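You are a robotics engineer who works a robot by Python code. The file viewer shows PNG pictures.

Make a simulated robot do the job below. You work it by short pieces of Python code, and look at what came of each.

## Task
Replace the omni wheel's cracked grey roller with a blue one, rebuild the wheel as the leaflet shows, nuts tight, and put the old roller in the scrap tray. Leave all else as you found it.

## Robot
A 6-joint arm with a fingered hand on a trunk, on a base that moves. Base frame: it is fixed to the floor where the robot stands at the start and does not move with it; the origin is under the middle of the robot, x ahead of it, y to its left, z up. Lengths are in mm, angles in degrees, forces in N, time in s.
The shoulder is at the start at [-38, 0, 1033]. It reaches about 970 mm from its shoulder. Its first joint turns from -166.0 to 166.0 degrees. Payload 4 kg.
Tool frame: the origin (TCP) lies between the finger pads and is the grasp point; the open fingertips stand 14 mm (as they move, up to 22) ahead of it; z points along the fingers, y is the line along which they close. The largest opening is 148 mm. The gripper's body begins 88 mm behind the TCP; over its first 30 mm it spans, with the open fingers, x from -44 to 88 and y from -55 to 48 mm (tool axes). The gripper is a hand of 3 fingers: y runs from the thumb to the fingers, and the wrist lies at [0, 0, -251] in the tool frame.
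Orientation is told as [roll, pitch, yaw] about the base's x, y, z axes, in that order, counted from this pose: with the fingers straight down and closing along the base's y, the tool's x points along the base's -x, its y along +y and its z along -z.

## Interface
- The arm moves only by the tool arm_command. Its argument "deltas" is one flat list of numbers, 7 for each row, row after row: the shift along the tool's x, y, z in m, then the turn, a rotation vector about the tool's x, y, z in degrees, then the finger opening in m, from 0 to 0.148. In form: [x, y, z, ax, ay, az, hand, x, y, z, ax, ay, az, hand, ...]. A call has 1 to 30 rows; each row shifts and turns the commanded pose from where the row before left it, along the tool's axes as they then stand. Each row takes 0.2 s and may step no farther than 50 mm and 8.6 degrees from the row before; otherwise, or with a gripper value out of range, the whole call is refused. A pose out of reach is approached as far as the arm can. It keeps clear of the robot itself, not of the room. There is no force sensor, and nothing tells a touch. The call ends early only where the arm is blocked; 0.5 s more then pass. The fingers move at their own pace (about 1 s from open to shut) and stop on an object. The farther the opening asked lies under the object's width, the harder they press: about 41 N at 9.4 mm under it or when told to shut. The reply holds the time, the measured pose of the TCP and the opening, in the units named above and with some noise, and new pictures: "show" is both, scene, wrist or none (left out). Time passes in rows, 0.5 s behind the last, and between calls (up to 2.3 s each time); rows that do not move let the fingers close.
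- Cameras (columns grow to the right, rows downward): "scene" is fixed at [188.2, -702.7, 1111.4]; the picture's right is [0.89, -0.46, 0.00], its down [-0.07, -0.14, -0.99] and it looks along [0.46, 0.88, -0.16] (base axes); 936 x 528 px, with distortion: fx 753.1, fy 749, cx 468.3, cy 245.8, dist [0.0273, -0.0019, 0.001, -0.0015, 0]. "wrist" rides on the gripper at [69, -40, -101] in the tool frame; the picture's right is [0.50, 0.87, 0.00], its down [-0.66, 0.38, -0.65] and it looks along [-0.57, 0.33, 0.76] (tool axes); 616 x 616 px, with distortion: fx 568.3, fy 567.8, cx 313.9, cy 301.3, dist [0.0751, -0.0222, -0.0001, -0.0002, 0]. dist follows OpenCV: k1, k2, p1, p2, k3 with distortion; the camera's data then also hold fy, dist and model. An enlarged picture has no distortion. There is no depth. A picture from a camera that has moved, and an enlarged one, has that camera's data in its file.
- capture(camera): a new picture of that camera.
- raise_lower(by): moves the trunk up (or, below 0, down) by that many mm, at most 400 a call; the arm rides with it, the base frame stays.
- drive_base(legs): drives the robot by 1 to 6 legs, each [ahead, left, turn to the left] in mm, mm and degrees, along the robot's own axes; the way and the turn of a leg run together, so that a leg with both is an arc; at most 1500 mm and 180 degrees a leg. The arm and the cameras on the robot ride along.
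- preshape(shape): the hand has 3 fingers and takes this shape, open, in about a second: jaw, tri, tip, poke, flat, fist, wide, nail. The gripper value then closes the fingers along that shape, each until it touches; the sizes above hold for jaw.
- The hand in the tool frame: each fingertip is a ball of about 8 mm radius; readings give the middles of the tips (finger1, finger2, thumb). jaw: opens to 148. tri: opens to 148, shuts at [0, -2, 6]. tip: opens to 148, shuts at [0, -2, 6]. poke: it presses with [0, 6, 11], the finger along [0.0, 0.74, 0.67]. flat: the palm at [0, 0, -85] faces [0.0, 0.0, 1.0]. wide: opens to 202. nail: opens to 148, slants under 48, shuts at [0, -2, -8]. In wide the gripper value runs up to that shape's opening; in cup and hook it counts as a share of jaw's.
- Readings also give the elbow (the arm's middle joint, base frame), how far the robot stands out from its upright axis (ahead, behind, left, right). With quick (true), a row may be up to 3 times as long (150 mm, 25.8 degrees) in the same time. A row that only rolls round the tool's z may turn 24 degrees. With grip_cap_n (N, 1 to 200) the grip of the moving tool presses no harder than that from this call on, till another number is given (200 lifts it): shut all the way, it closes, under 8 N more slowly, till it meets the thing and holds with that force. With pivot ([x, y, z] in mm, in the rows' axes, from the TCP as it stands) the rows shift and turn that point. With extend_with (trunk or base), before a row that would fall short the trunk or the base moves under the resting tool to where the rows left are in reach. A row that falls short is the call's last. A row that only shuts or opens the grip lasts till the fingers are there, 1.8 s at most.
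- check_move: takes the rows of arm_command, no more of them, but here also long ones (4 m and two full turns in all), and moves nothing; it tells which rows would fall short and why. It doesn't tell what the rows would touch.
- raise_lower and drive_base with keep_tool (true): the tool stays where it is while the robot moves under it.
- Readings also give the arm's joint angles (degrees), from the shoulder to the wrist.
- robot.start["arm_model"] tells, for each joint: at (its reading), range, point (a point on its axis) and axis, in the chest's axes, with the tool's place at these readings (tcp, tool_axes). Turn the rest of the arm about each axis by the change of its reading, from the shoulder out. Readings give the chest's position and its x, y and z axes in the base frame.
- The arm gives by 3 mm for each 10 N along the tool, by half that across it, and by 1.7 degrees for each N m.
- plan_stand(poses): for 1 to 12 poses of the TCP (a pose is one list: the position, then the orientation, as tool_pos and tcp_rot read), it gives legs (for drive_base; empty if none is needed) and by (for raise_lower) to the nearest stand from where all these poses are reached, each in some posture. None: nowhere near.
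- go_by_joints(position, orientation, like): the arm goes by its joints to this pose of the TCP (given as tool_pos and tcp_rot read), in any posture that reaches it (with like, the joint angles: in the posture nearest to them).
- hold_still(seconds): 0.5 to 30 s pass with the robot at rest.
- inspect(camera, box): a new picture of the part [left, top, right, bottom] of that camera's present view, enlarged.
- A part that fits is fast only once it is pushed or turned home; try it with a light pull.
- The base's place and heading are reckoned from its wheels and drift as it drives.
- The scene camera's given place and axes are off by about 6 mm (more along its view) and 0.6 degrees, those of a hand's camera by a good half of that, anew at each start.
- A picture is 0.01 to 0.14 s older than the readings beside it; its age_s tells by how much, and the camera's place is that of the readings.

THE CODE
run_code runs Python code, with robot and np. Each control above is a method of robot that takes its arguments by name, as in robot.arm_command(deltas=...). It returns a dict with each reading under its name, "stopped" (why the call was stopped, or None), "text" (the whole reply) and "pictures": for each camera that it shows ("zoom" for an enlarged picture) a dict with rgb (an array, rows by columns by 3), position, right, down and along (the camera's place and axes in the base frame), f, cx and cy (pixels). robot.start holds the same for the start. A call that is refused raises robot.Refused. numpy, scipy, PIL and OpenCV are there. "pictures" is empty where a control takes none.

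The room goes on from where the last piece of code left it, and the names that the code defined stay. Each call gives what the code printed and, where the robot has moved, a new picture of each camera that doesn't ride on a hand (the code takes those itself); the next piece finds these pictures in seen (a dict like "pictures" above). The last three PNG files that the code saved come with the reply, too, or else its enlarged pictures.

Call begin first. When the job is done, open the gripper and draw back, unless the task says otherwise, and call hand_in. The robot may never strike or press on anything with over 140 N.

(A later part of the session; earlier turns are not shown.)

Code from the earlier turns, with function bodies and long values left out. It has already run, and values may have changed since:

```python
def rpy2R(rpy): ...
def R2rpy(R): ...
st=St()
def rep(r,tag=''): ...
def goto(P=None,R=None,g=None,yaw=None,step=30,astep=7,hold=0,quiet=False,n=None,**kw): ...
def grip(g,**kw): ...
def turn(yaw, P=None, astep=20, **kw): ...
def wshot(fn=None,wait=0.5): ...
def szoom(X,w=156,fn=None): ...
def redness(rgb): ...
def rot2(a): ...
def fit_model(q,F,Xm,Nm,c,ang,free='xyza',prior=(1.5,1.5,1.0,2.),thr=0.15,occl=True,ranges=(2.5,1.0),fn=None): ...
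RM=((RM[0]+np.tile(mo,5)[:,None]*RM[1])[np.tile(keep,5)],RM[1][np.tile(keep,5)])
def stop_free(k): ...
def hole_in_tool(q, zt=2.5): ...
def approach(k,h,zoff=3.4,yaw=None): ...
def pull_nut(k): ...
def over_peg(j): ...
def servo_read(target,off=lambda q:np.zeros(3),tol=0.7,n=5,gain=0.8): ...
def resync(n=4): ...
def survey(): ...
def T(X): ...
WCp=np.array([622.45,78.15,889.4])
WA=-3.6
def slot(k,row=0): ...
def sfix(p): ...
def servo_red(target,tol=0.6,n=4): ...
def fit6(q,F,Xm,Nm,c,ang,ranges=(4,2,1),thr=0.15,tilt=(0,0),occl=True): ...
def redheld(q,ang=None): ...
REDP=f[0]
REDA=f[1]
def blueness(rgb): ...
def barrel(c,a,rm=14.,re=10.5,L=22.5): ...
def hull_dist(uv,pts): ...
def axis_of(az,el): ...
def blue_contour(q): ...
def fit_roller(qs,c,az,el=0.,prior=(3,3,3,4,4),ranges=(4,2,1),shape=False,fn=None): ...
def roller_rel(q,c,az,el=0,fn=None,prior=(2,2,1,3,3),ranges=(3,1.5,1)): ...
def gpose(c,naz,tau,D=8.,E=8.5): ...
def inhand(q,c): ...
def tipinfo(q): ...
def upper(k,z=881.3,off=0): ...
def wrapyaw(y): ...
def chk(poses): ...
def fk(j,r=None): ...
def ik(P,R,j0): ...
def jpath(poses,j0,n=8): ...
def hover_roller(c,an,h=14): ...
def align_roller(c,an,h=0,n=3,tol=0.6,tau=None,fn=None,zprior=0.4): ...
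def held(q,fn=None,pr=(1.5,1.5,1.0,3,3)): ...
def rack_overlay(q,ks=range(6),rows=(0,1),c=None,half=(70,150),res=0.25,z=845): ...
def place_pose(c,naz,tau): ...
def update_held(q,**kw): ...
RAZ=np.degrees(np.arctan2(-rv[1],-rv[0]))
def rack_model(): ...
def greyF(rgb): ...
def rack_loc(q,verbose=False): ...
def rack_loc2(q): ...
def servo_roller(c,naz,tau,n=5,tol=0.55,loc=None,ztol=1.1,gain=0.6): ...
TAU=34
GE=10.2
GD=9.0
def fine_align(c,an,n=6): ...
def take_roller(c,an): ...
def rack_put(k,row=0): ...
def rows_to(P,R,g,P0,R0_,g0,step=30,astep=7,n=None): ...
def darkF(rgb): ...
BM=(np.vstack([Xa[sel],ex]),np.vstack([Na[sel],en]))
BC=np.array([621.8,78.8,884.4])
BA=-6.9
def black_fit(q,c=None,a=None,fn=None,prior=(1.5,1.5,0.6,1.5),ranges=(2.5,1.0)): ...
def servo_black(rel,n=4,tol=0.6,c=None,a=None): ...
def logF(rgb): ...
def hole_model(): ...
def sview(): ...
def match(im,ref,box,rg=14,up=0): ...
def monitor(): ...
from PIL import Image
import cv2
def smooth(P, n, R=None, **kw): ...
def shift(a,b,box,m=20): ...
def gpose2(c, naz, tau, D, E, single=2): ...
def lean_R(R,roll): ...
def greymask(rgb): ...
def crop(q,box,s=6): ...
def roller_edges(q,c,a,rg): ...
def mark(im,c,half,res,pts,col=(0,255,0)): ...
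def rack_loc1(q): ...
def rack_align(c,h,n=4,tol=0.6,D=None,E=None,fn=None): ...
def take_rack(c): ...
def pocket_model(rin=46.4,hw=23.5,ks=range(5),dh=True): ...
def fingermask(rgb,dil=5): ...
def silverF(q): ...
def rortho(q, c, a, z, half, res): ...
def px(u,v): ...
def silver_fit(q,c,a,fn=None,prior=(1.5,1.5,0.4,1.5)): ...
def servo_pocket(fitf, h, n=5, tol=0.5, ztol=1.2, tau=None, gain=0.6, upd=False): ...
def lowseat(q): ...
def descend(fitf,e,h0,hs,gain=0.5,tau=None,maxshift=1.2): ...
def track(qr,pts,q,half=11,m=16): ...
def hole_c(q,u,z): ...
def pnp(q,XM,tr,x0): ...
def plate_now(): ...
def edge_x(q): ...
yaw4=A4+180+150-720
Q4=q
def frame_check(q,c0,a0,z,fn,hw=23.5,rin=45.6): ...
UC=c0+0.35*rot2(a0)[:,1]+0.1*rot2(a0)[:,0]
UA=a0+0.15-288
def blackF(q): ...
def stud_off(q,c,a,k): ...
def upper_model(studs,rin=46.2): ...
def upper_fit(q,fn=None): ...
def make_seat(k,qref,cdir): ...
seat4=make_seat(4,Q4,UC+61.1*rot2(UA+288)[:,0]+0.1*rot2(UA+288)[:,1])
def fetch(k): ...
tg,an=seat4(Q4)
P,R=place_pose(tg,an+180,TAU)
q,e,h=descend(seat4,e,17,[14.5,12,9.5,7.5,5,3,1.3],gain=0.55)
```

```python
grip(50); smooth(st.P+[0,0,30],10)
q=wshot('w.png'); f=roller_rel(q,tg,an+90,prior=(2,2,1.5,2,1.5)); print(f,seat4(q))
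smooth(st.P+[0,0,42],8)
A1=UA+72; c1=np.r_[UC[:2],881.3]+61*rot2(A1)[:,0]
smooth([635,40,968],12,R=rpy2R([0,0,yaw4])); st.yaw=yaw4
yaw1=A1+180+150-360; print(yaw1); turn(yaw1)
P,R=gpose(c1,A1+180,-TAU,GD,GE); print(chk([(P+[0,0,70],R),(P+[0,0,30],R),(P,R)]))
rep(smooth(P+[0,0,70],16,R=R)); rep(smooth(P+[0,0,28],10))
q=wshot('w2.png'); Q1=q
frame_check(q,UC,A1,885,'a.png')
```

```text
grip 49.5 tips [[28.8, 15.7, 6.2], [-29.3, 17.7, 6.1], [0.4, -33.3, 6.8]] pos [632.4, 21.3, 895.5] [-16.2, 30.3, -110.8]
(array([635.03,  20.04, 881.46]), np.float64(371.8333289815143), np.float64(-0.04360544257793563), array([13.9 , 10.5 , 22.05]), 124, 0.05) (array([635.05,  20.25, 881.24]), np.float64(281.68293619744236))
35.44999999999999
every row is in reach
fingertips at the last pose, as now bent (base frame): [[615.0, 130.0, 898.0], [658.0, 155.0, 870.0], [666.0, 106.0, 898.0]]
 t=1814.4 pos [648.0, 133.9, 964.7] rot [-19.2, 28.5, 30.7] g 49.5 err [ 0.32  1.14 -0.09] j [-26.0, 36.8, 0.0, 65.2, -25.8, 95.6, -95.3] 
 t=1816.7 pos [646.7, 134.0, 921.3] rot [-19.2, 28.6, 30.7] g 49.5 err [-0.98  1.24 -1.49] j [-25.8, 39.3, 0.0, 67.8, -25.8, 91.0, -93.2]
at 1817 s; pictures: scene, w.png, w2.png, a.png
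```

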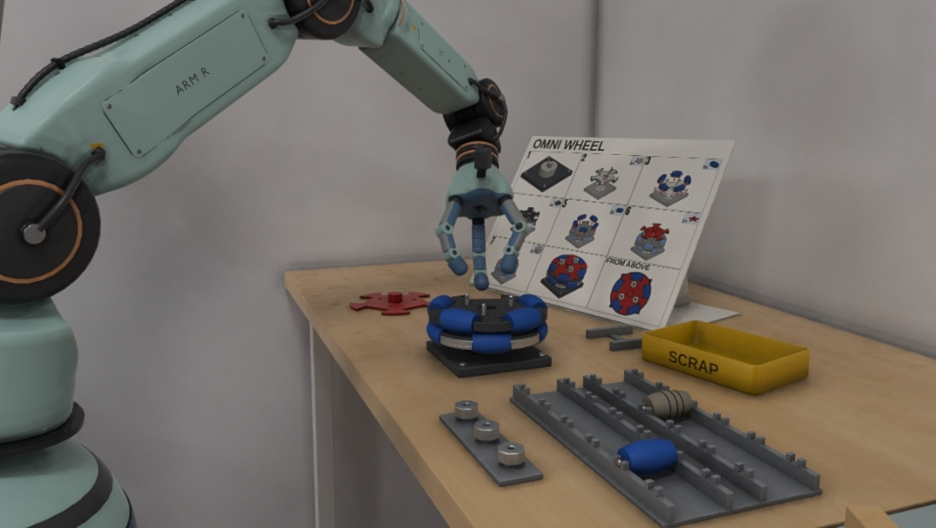

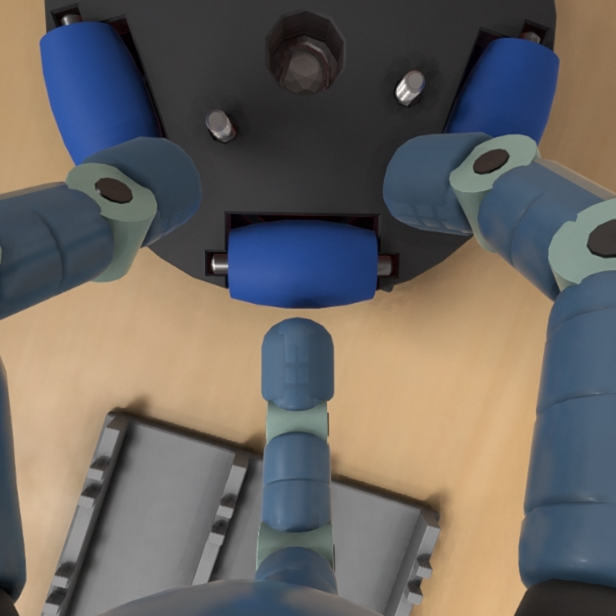

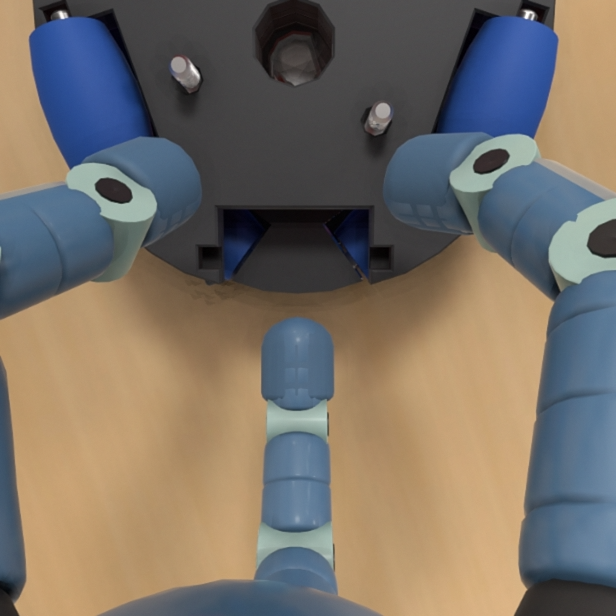

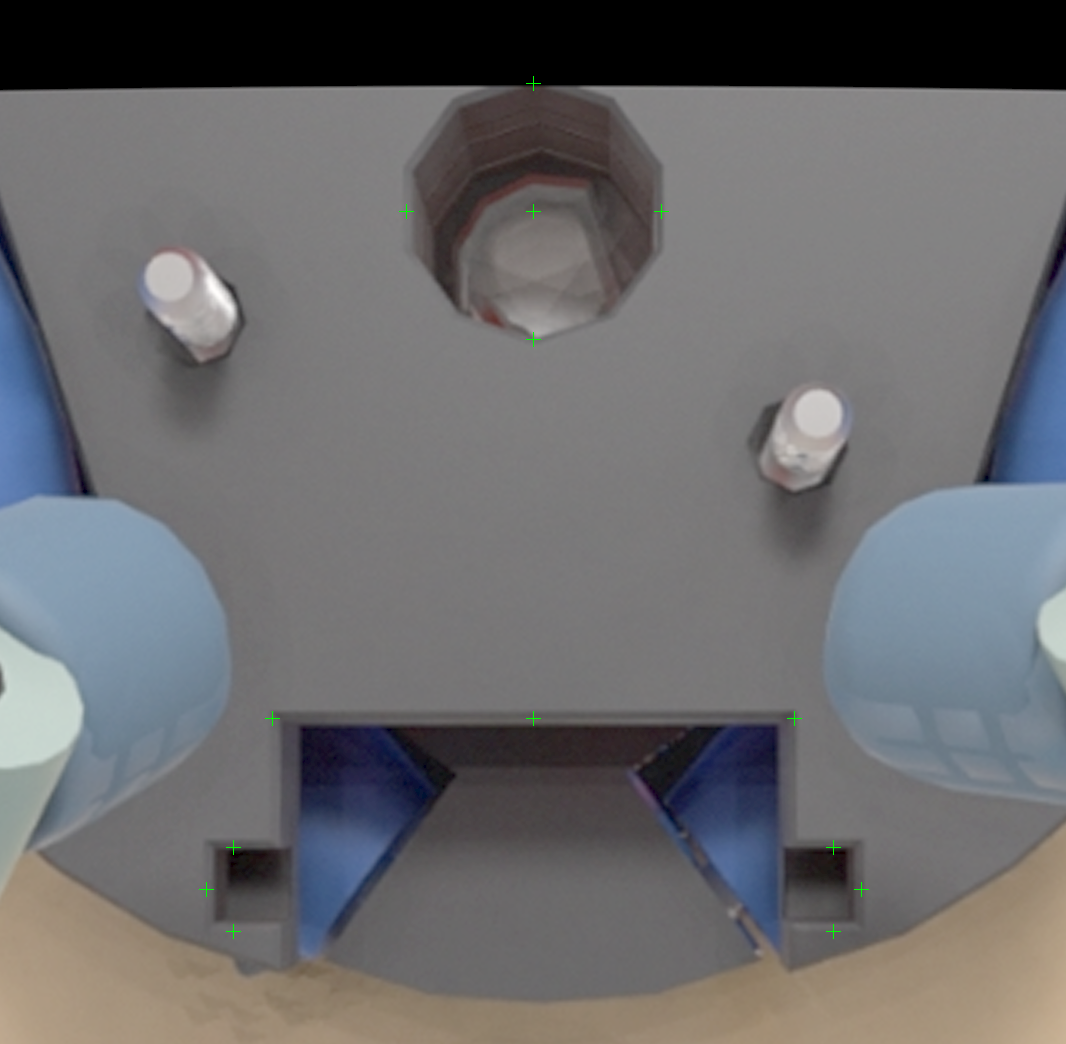

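```python
so=[stud_off(Q1,UC,UA,k) for k in (0,1)]; print(so)
UM=upper_model([s[0] for s in so],rin=45.75)
seat1=make_seat(1,Q1,UC+60.55*rot2(A1)[:,0]+0.25*rot2(A1)[:,1]); print(seat1(Q1))
smooth(st.P+[0,0,44],8); smooth([630,80,968],14,R=rpy2R([0,0,yaw1])); st.yaw=yaw1
turn(-126.5); smooth([600,-150,960],14)
q=fetch(4)
smooth([st.P[0],st.P[1],965],10); smooth([630,60,975],20,R=rpy2R([0,0,-126.5])); st.yaw=-126.5
turn(yaw1,astep=12)
tg,an=seat1(Q1)
P,R=place_pose(tg,an+180,TAU); smooth(P+[0,0,68],18,R=R); smooth(P+[0,0,30],8)
q=wshot(); print(update_held(q),inhand(q,q['P']+q['R']@st.hv),tipinfo(q))
q,e=servo_pocket(seat1,17,n=6,upd=True,tol=0.6); upper_fit(q,'b.png')
```

```text
[(array([30.91,  0.09, 11.2 ]), (13, 0.18216475540228516)), (array([-16.18,  27.82,  11.2 ]), (12, 0.17795289476317694))]
fit (array([623.02,  78.54, 884.  ]), np.float64(-6.521714664182367), 55, 0.19128864995262707) pocket in its frame [60.87  0.32  0.  ]
(array([647.99, 134.05, 881.3 ]), np.float64(65.47828533581763))
grip 50.8 tips [[28.9, 17.0, 6.2], [-28.5, 17.5, 6.0], [0.4, -33.3, 6.8]] pos [583.4, -258.4, 953.6] [-6.3, 12.0, -126.8]
  align [ 581.   -265.5   840.75] az -6.3 (132, 0.05) inhand [15.01 -3.38 29.76] e [-3.18 -1.05 -2.3 ] ea [ 0.53  0.5  -0.16]
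  align [ 580.43 -265.49  841.38] az -6.4 (133, 0.05) inhand [13.95  0.58 28.45] e [ 0.56 -0.33 -0.84] ea [-0.27  0.02 -0.2 ]
  align [ 581.07 -265.68  840.77] az -6.4 (135, 0.05) inhand [13.58 -0.36 28.47] e [-0.34  0.14 -0.77] ea [-0.29 -0.01 -0.2 ]
  align [ 581.24 -265.82  840.74] az -6.4 (108, 0.05) inhand [ 9.31 -0.82 10.21] e [-0.82 -0.17 -0.02] ea [-0.32  0.03 -0.23]
  align [ 581.25 -265.8   840.82] az -6.3 (115, 0.05) inhand [ 9.28 -0.81 10.18] e [-0.82 -0.14  0.01] ea [-0.32  0.03 -0.16]
  align [ 580.47 -264.96  841.  ] az -6.5 (105, 0.05) inhand [ 9.69  0.1  10.15] e [ 0.05 -0.65 -0.06] ea [-0.32  0.01 -0.28]
[580.6, -258.1, 853.7] 23.3 [[13.3, 6.8, 7.0], [-26.3, 15.6, 5.6], [-0.3, -17.8, 6.2]]
up (array([ 581.94, -267.02,  846.82]), np.float64(-7.404185418794136), np.float64(0.5690187042611582)) [10.77  1.6  10.41] [ 581.21 -259.02  859.57] [ 579.02 -258.77  859.53] w 22.3 r [13.9 28.5 15.5] z [5.1 5.8 5.5]
(array([ 581.51, -267.65,  875.66]), np.float64(-7.396663449595239), np.float64(0.4361592421033174), array([13.9 , 10.5 , 22.05]), 59, 0.05) [10.71  1.62 10.45] w 22.2 r [14.8 28.5 15.5] z [4.9 5.8 5.5]
(array([647.11, 133.21, 909.62]), np.float64(157.2520188508374), np.float64(-1.6191378947190458), array([13.9 , 10.5 , 22.05]), 62, 0.05) [10.52  1.81 10.95] w 22.6 r [14.2 29.9 14.1] z [5.8 6.1 5.3]
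  seat [648.53 134.18 881.49] 65.6 roller [647.11 133.2  909.67] e(rad,lat,z) [  1.49  -0.89 -11.18] ea [ 0.27  0.78 -1.69] shift [ 0.03 -0.02 -0.04] daz 1.7 el -1.6
  seat [648.31 134.32 881.03] 65.3 roller [647.43 134.3  898.88] e(rad,lat,z) [ 0.38 -0.79 -0.85] ea [ 0.23  0.66 -0.91] shift [ 0.07 -0.05 -0.06] daz 0.9 el -1.4
  seat [648.28 134.52 880.88] 65.5 roller [648.12 134.62 897.51] e(rad,lat,z) [-0.02 -0.18  0.36] ea [ 0.29  0.1  -0.06] shift [-0.06  0.07  0.07] daz 0.1 el -0.4
at 1865 s; pictures: scene, w.png, b.png
```

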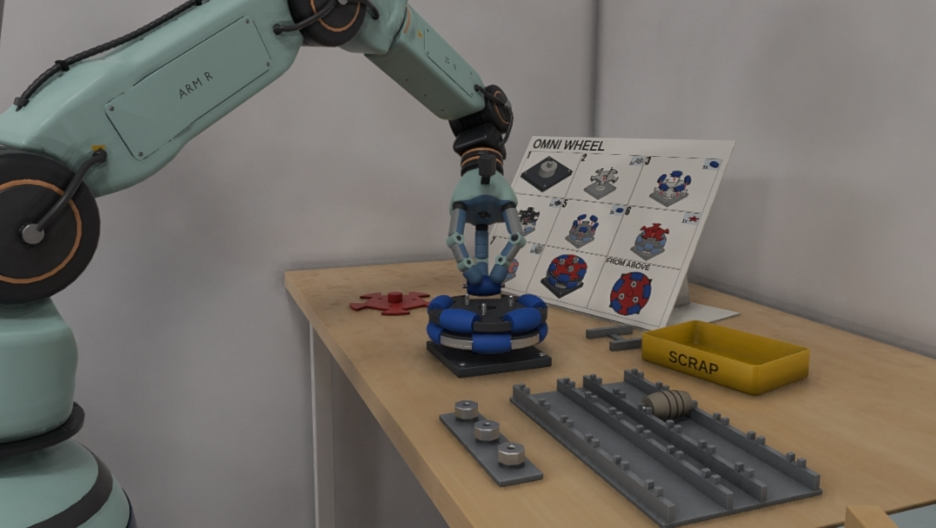

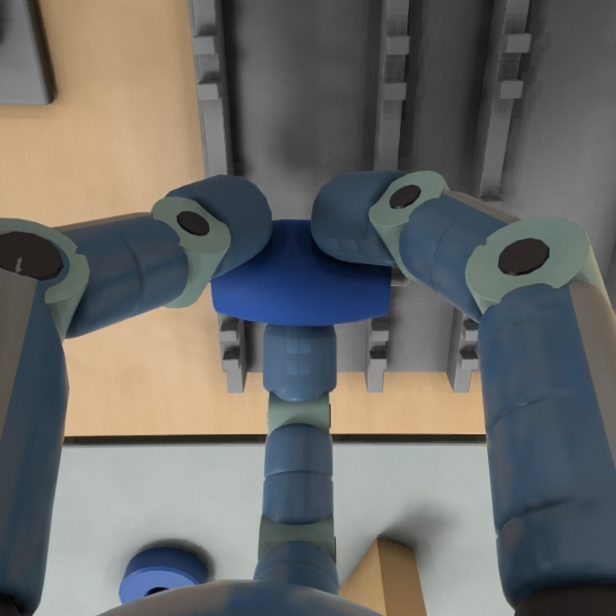

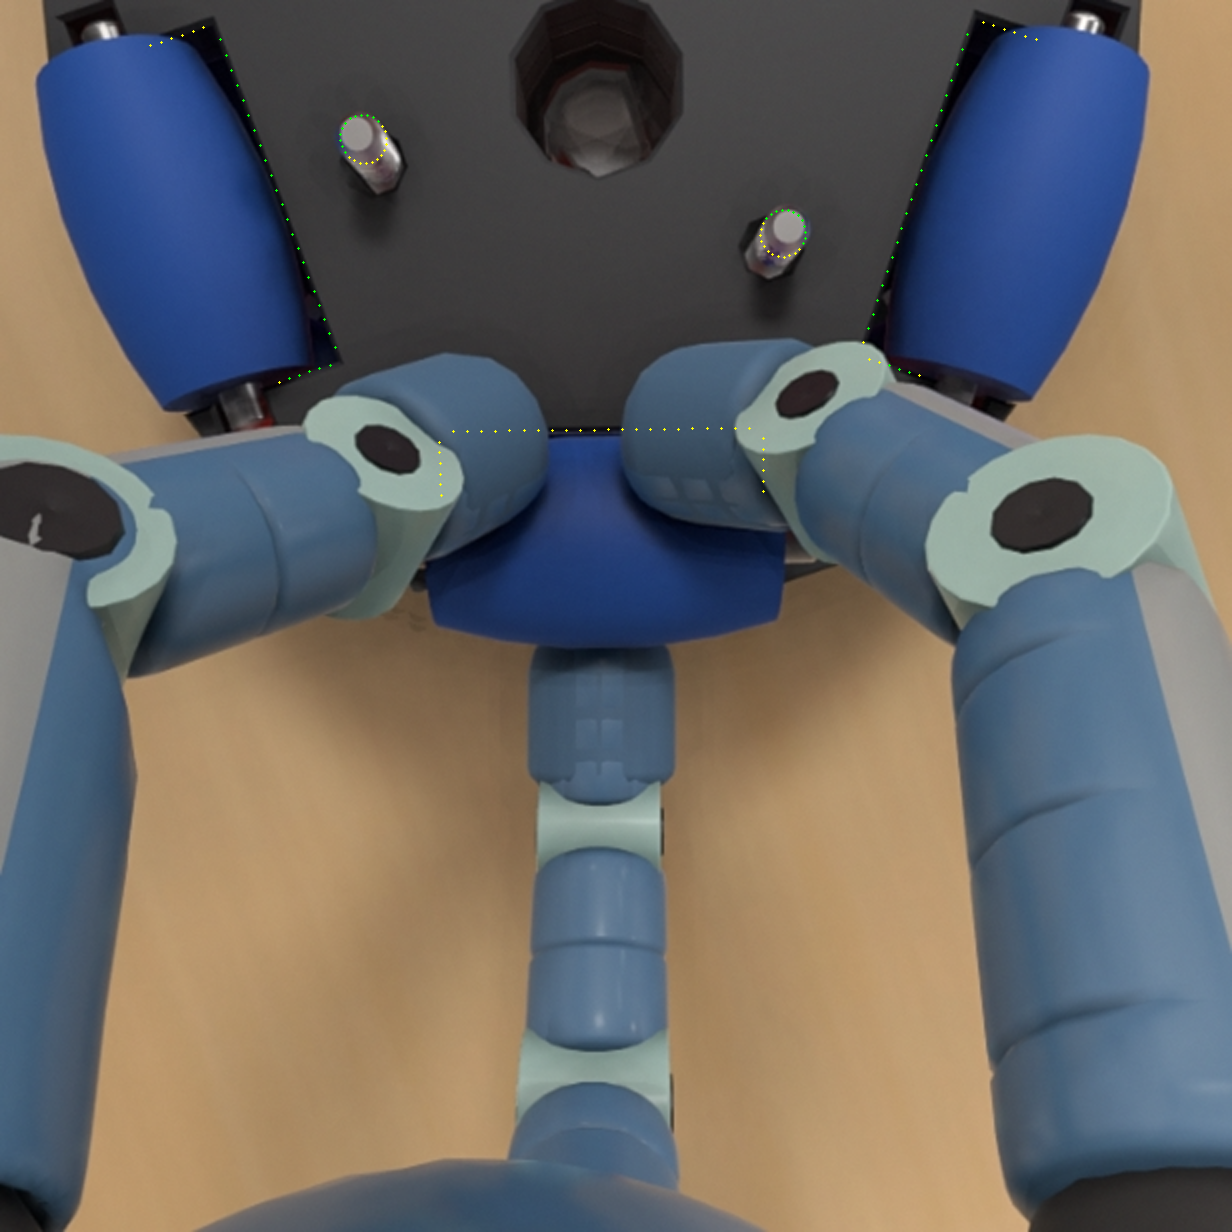

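```python
q,e,h=descend(seat1,e,17,[14.5,12,9.5,7.5,5,3,1.3],gain=0.5)
pa=szoom(tg+[0,0,10],w=156,fn='a.png'); Image.fromarray(q['rgb']).save('w.png')
```

```text
seat [648.47 134.96 881.22] 65.3 roller [648.31 135.05 896.43] e(rad,lat,z) [-0.02 -0.19 -0.71] ea [ 0.29  0.09 -0.21] shift [-0.03 -0.    0.02] daz 0.1 el -0.8
  seat [648.09 134.4  880.78] 65.5 roller [649.01 135.12 892.15] e(rad,lat,z) [-1.03  0.55  0.63] ea [ 0.3   0.13 -0.04] shift [-0.12  0.06  0.11] daz 0.0 el -0.8
  seat [648.22 133.92 881.11] 65.4 roller [648.61 133.59 890.55] e(rad,lat,z) [0.13 0.5  0.06] ea [ 0.35  0.11 -0.14] shift [-0.04  0.03  0.03] daz 0.2 el -0.5
  seat [648.5  134.89 881.26] 65.5 roller [648.47 133.98 889.22] e(rad,lat,z) [ 0.84  0.35 -0.47] ea [ 0.36  0.11 -0.08] shift [ 0.2  -0.12 -0.23] daz 0.1 el -0.5
  seat [648.54 134.51 881.49] 65.5 roller [648.7  133.58 887.58] e(rad,lat,z) [ 0.77  0.53 -1.09] ea [ 0.34  0.09 -0.06] shift [ 0.32 -0.17 -0.34] daz 0.1 el -0.4
  seat [648.66 134.86 881.41] 65.5 roller [648.17 135.45 884.35] e(rad,lat,z) [-0.34 -0.7   0.06] ea [ 0.29  0.12 -0.01] shift [ 0.14 -0.1  -0.17] daz 0.2 el -0.1
  seat [648.8  134.46 880.86] 65.4 roller [649.31 133.92 881.2 ] e(rad,lat,z) [0.28 0.69 0.96] ea [ 0.29  0.08 -0.11] shift [-0.33 -0.99  0.62] daz -0.0 el -0.2
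shifted in hand
at 1874 s; pictures: scene, a.png, w.png
```

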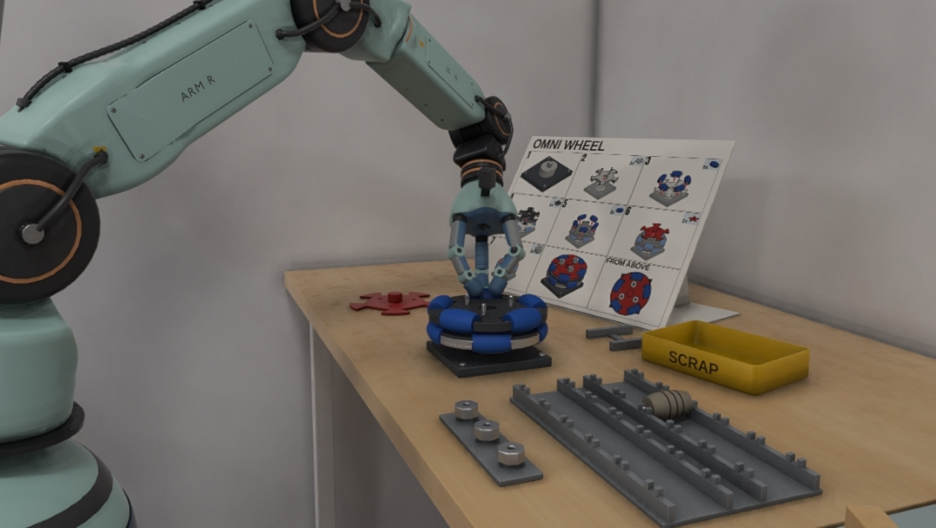

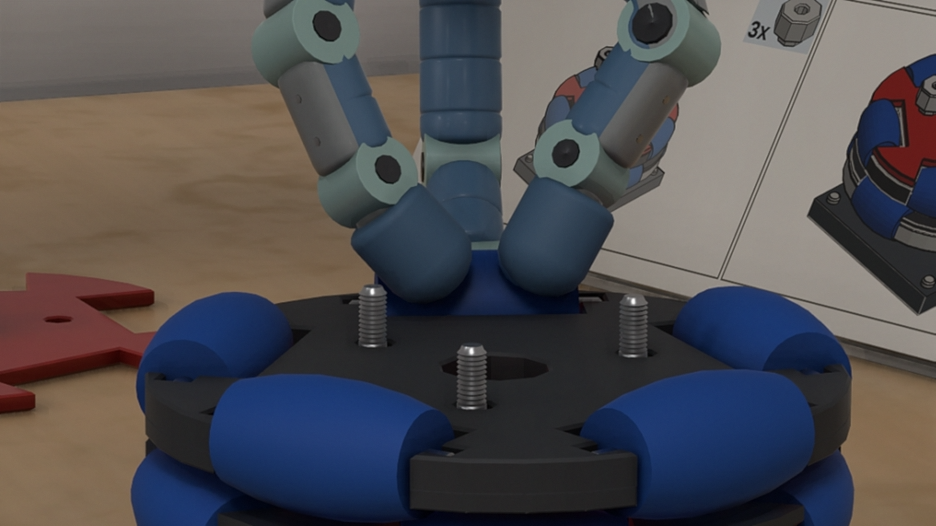

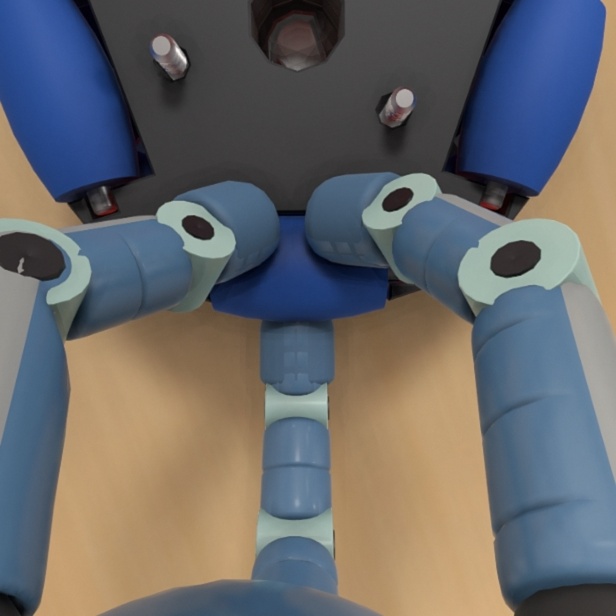

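```python
grip(50); smooth(st.P+[0,0,30],10)
q=wshot('w.png'); f=roller_rel(q,tg,an+90,prior=(2,2,1.5,2,1.5)); print(f,seat1(q))
smooth(st.P+[0,0,44],8); smooth([625,80,968],14,R=rpy2R([0,0,yaw1])); st.yaw=yaw1
turn(-93.6); grip(120)
smooth([615,110,975],8); resync()
q=wshot('w2.png'); QU=q
for k in range(5):
    c=np.r_[UC[:2],881.3]+61*rot2(UA+72*k)[:,0]
    try: f=fit_roller(q,c,UA+72*k+90,prior=(2,2,2,2,2)); print(k,rot2(UA+72*k).T@(f[0]-c),f[1]-UA-72*k-90,f[2],f[4:])
    except Exception as ex: print(k,ex)
s1,s2,b,im=monitor(); print(s1,s2,b); Image.fromarray(im).save('a.png')
```

```text
grip 50.6 tips [[27.8, 16.3, 6.1], [-29.5, 17.2, 6.3], [-0.7, -33.2, 5.9]] pos [648.8, 131.7, 896.9] [-18.3, 29.5, 30.4]
(array([647.84, 133.66, 881.38]), np.float64(155.60219155528065), np.float64(0.2894120396040456), array([13.9 , 10.5 , 22.05]), 59, 0.05) (array([647.35, 134.43, 881.09]), np.float64(65.51039407224394))
grip 117.6 tips [[59.3, 33.8, 6.6], [-58.4, 33.7, 6.0], [0.2, -68.1, 6.6]] pos [624.5, 80.6, 965.9] [0.6, -0.3, -93.1]
resync [-1.01 -0.05 -2.54] [-0.32 -0.58  0.44]
0 [  8.07  -8.26 -12.9 ] -5.624860942279 -4.5333198385723135 (87, 0.1)
1 [-0.26 -3.06 -5.51] -0.829531222857895 -2.324591212197268 (29, 0.05)
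2 [ 2.23 -2.14  6.61] -2.1326040530939565 5.817960180528332 (30, 0.07)
3 [ 0.17 -0.24 -0.54] 0.43829000518019257 0.681980288112305 (66, 0.05)
4 [-0.3  -0.03  0.14] 0.6258233554837602 -0.08498616592088358 (80, 0.05)
[0.24 0.   1.  ] [0.16 0.08 1.  ] [0.24 0.   0.98]
at 1893 s; pictures: scene, w.png, w2.png, a.png
```

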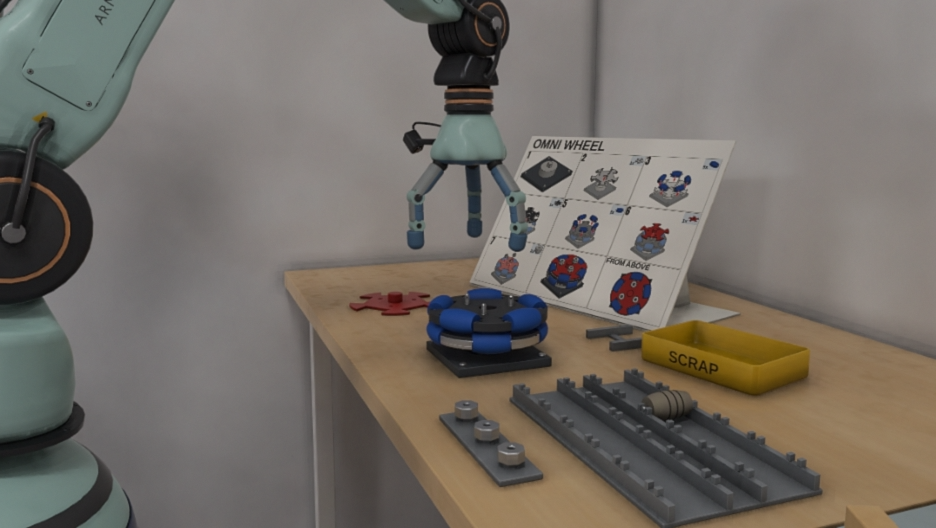

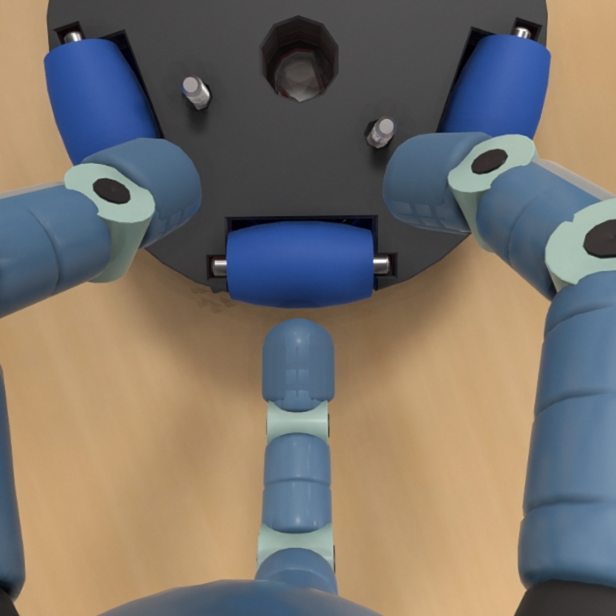

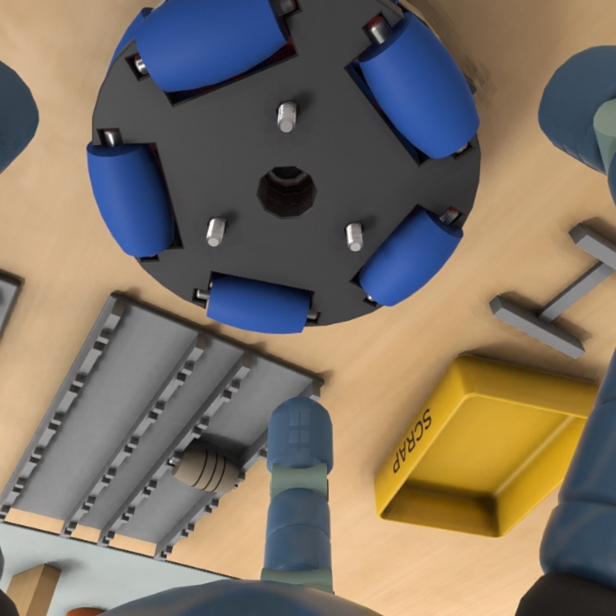

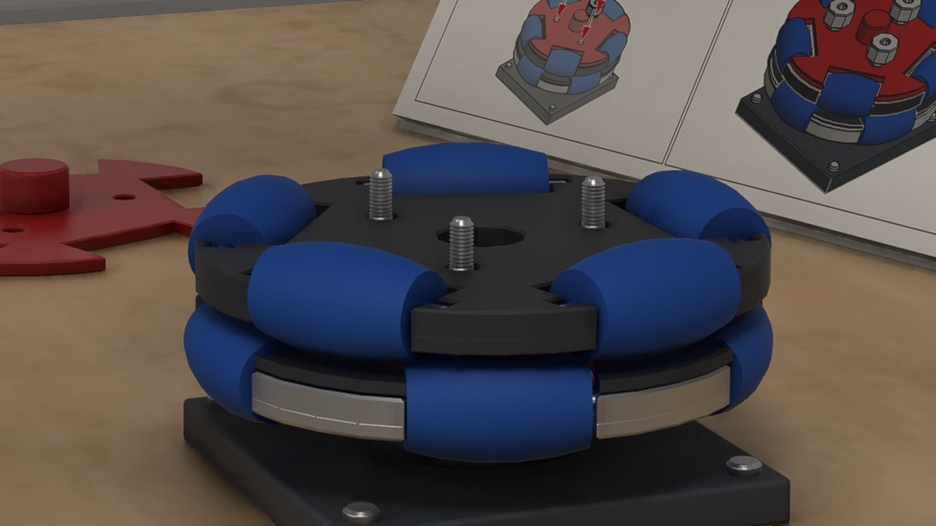

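```python
print(REDP,REDA,WA,WCp)
grip(60)
smooth([REDP[0],REDP[1],960],18); smooth([REDP[0],REDP[1],875],12)
q=wshot('w.png'); f=fit_model(q,redness(q['rgb']),*RM,REDP,REDA,prior=(1.5,1.5,0.6,1.5),fn='a.png'); print(f,q['P'],R2rpy(q['R']))
```

```text
[626.5  391.53 824.37] -3.1623856831457324 -3.6 [622.45  78.15 889.4 ]
grip 59.5 tips [[31.8, 18.2, 6.6], [-32.7, 17.7, 5.9], [0.0, -37.0, 6.1]] pos [612.3, 110.8, 972.8] [0.2, -0.1, -93.6]
(array([626.7 , 390.39, 823.95]), np.float64(-3.5530616901452565), 56, 0.06661025209540761) [626.97 392.64 875.77] [  0.19  -0.09 -93.66]
at 1902 s; pictures: scene, w.png, a.png
```

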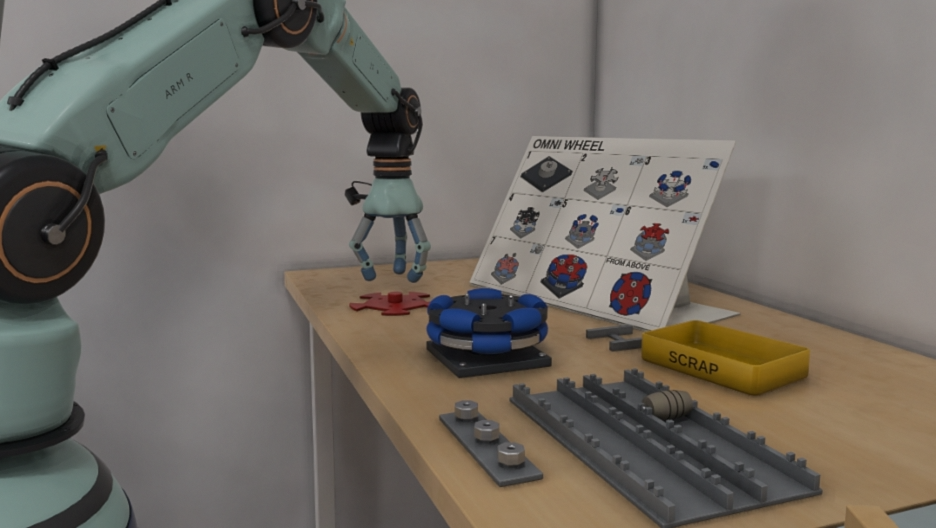

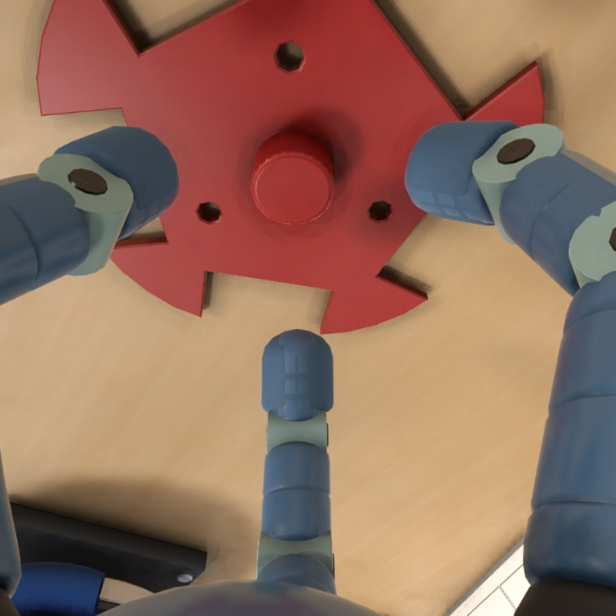

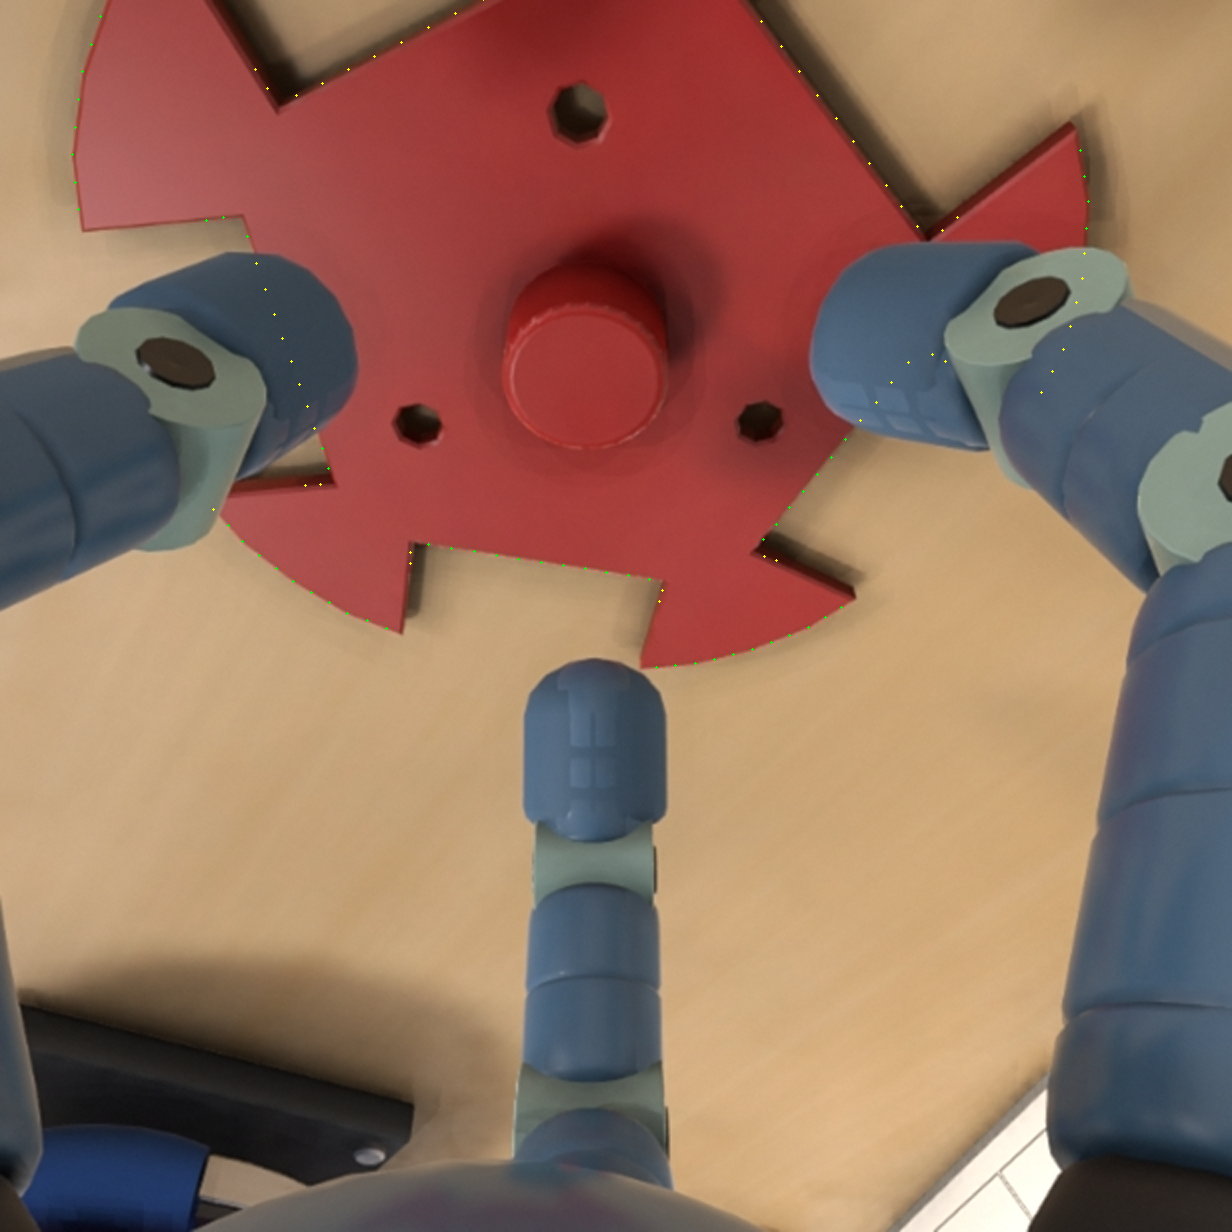

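```python
REDP=f[0].copy(); REDA=f[1]
grip(34,grip_cap_n=8)
def servo_plate(h,n=4,tol=0.6):
    for i in range(n):
        q=wshot(); f=fit_model(q,redness(q['rgb']),*RM,REDP,REDA,prior=(1.5,1.5,0.5,1.5)); e=f[0]+[0,0,h]-q['P']; print('  red',f,'e',e)
        if np.abs(e).max()<tol or i==n-1: break
        goto(st.P+np.where(np.abs(e)>2.5,0.92,0.65)*e,step=5,quiet=True)
    return q,f
q,f=servo_plate(36,n=3)
goto(st.P+[0,0,-17],step=3,quiet=True)
q,f=servo_plate(16.6,n=4,tol=0.7); print(q['P'])
grip(0,grip_cap_n=8); q=wshot(); redheld(q,REDA)
goto(st.P+[0,0,8],step=2,quiet=True); q=wshot('w.png'); f=redheld(q,REDA)
pa=szoom(REDP+[0,0,15],w=156,fn='a.png')
```

```text
grip 32.2 tips [[21.3, 12.1, 5.5], [-20.7, 12.4, 5.6], [0.0, -25.2, 6.4]] pos [626.8, 393.2, 875.4] [0.2, -0.1, -93.6]
  red (array([626.72, 390.42, 823.96]), np.float64(-3.621594731871772), 53, 0.07907274251939266) e [ -0.25  -2.22 -15.81]
  red (array([626.91, 389.64, 824.04]), np.float64(-3.6182178010888246), 53, 0.06320723302553016) e [ 0.47 -1.03 -0.73]
  red (array([626.78, 389.48, 824.5 ]), np.float64(-3.744864277231902), 54, 0.06550554124066997) e [ 0.44 -1.03  0.22]
  red (array([626.16, 390.06, 824.18]), np.float64(-3.639185622370465), 49, 0.0953971899756199) e [ 0.28 -0.51 -2.28]
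  red (array([625.83, 389.5 , 825.21]), np.float64(-3.5557020440795117), 49, 0.09698974948607163) e [ 0.31 -0.51 -0.24]
[625.52 390.01 842.05]
grip 19.4 tips [[14.8, 8.3, 6.3], [-16.5, 8.7, 6.0], [-0.4, -17.1, 6.1]] pos [624.9, 389.9, 841.4] [0.2, -0.1, -93.6]
plate (array([626.15, 389.76, 826.13]), np.float64(-3.6664063712782413), array([-0.07, -0.19]), 48, 0.05) rel [  0.43  -0.35 -16.27] tips r [16.97 18.65 17.1 ] z [6.3 6.  6.1]
plate (array([626.41, 389.52, 834.1 ]), np.float64(-3.721766243273442), array([-0.06, -0.12]), 48, 0.04) rel [  0.42  -0.34 -16.24] tips r [16.97 18.65 17.1 ] z [6.3 6.  6.1]
at 1913 s; pictures: scene, w.png, a.png
```

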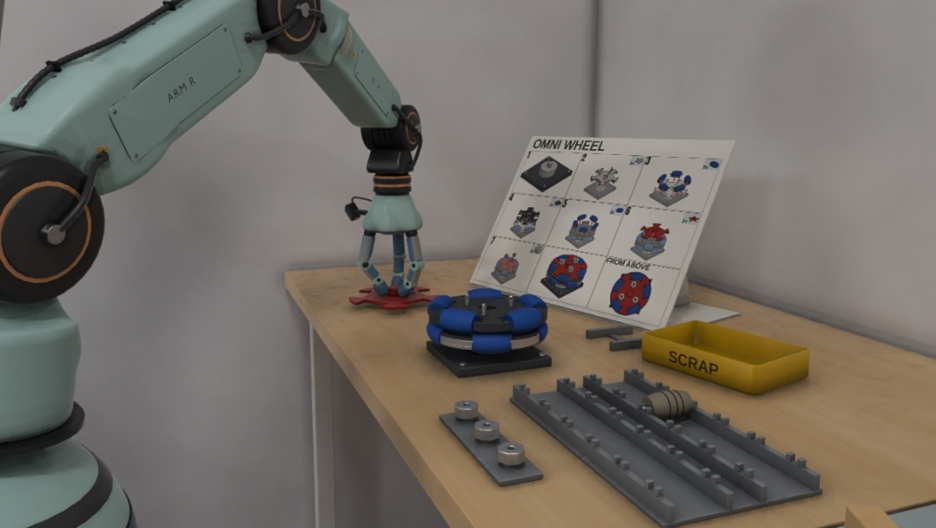

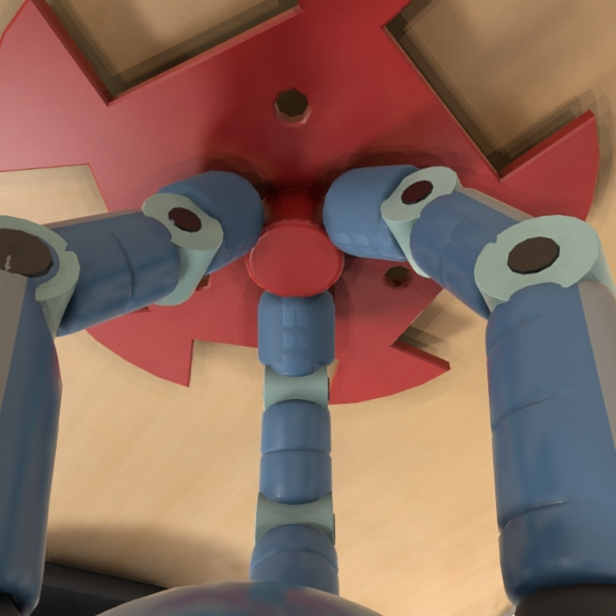

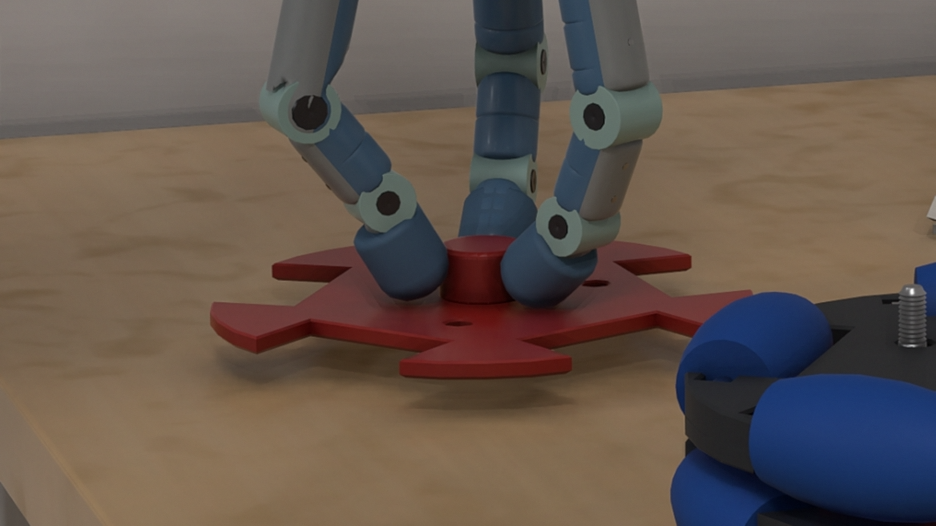

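```python
smooth([st.P[0],st.P[1],948],12); smooth([622.6,79.2,948],24,R=rpy2R([0,0,-96.4])); st.yaw=-96.4
smooth([622.6,79.2,926],8)
q=wshot('w.png'); f=redheld(q,-6.5)
so=[stud_off(QU,UC,UA,k) for k in range(3)]; print(so)
def blackF(q):
    F=np.log(q['rgb'][...,1].astype(np.float32)+12); m=fingermask(q['rgb'])
    r_=q['rgb'].astype(np.float32); red=cv2.dilate(((r_[...,0]>r_[...,1]*1.7)&(r_[...,0]>80)).astype(np.uint8),np.ones((5,5),np.uint8))>0
    F[m|red]=np.nan; return F
pa=sview(); Image.fromarray(pa['rgb']).save('a.png')
print(black_fit(QU,fn='b.png'),[ (fit_model(z,darkF(z['rgb']),*BM,BC,BA,prior=(1.5,1.5,0.6,1.5),thr=0.25)) for z in (q,)])
```

```text
plate (array([623.6 ,  80.38, 910.75]), np.float64(-6.469392930169124), array([0.29, 0.25]), 47, 0.05) rel [  0.67  -0.41 -16.19] tips r [17.23 18.65 16.  ] z [5.9 6.  6.5]
[(array([30.98,  0.79, 11.2 ]), (12, 0.08401230515985614)), (array([-17.1 ,  28.84,  11.2 ]), (10, 0.1516260466492425)), (array([-17.  , -26.93,  11.2 ]), (12, 0.12042452086201022))]
(array([622.76,  79.55, 884.6 ]), np.float64(-6.897397805020696), 35, 0.05086758059754716) [None]
at 1923 s; pictures: scene, w.png, a.png, b.png
```

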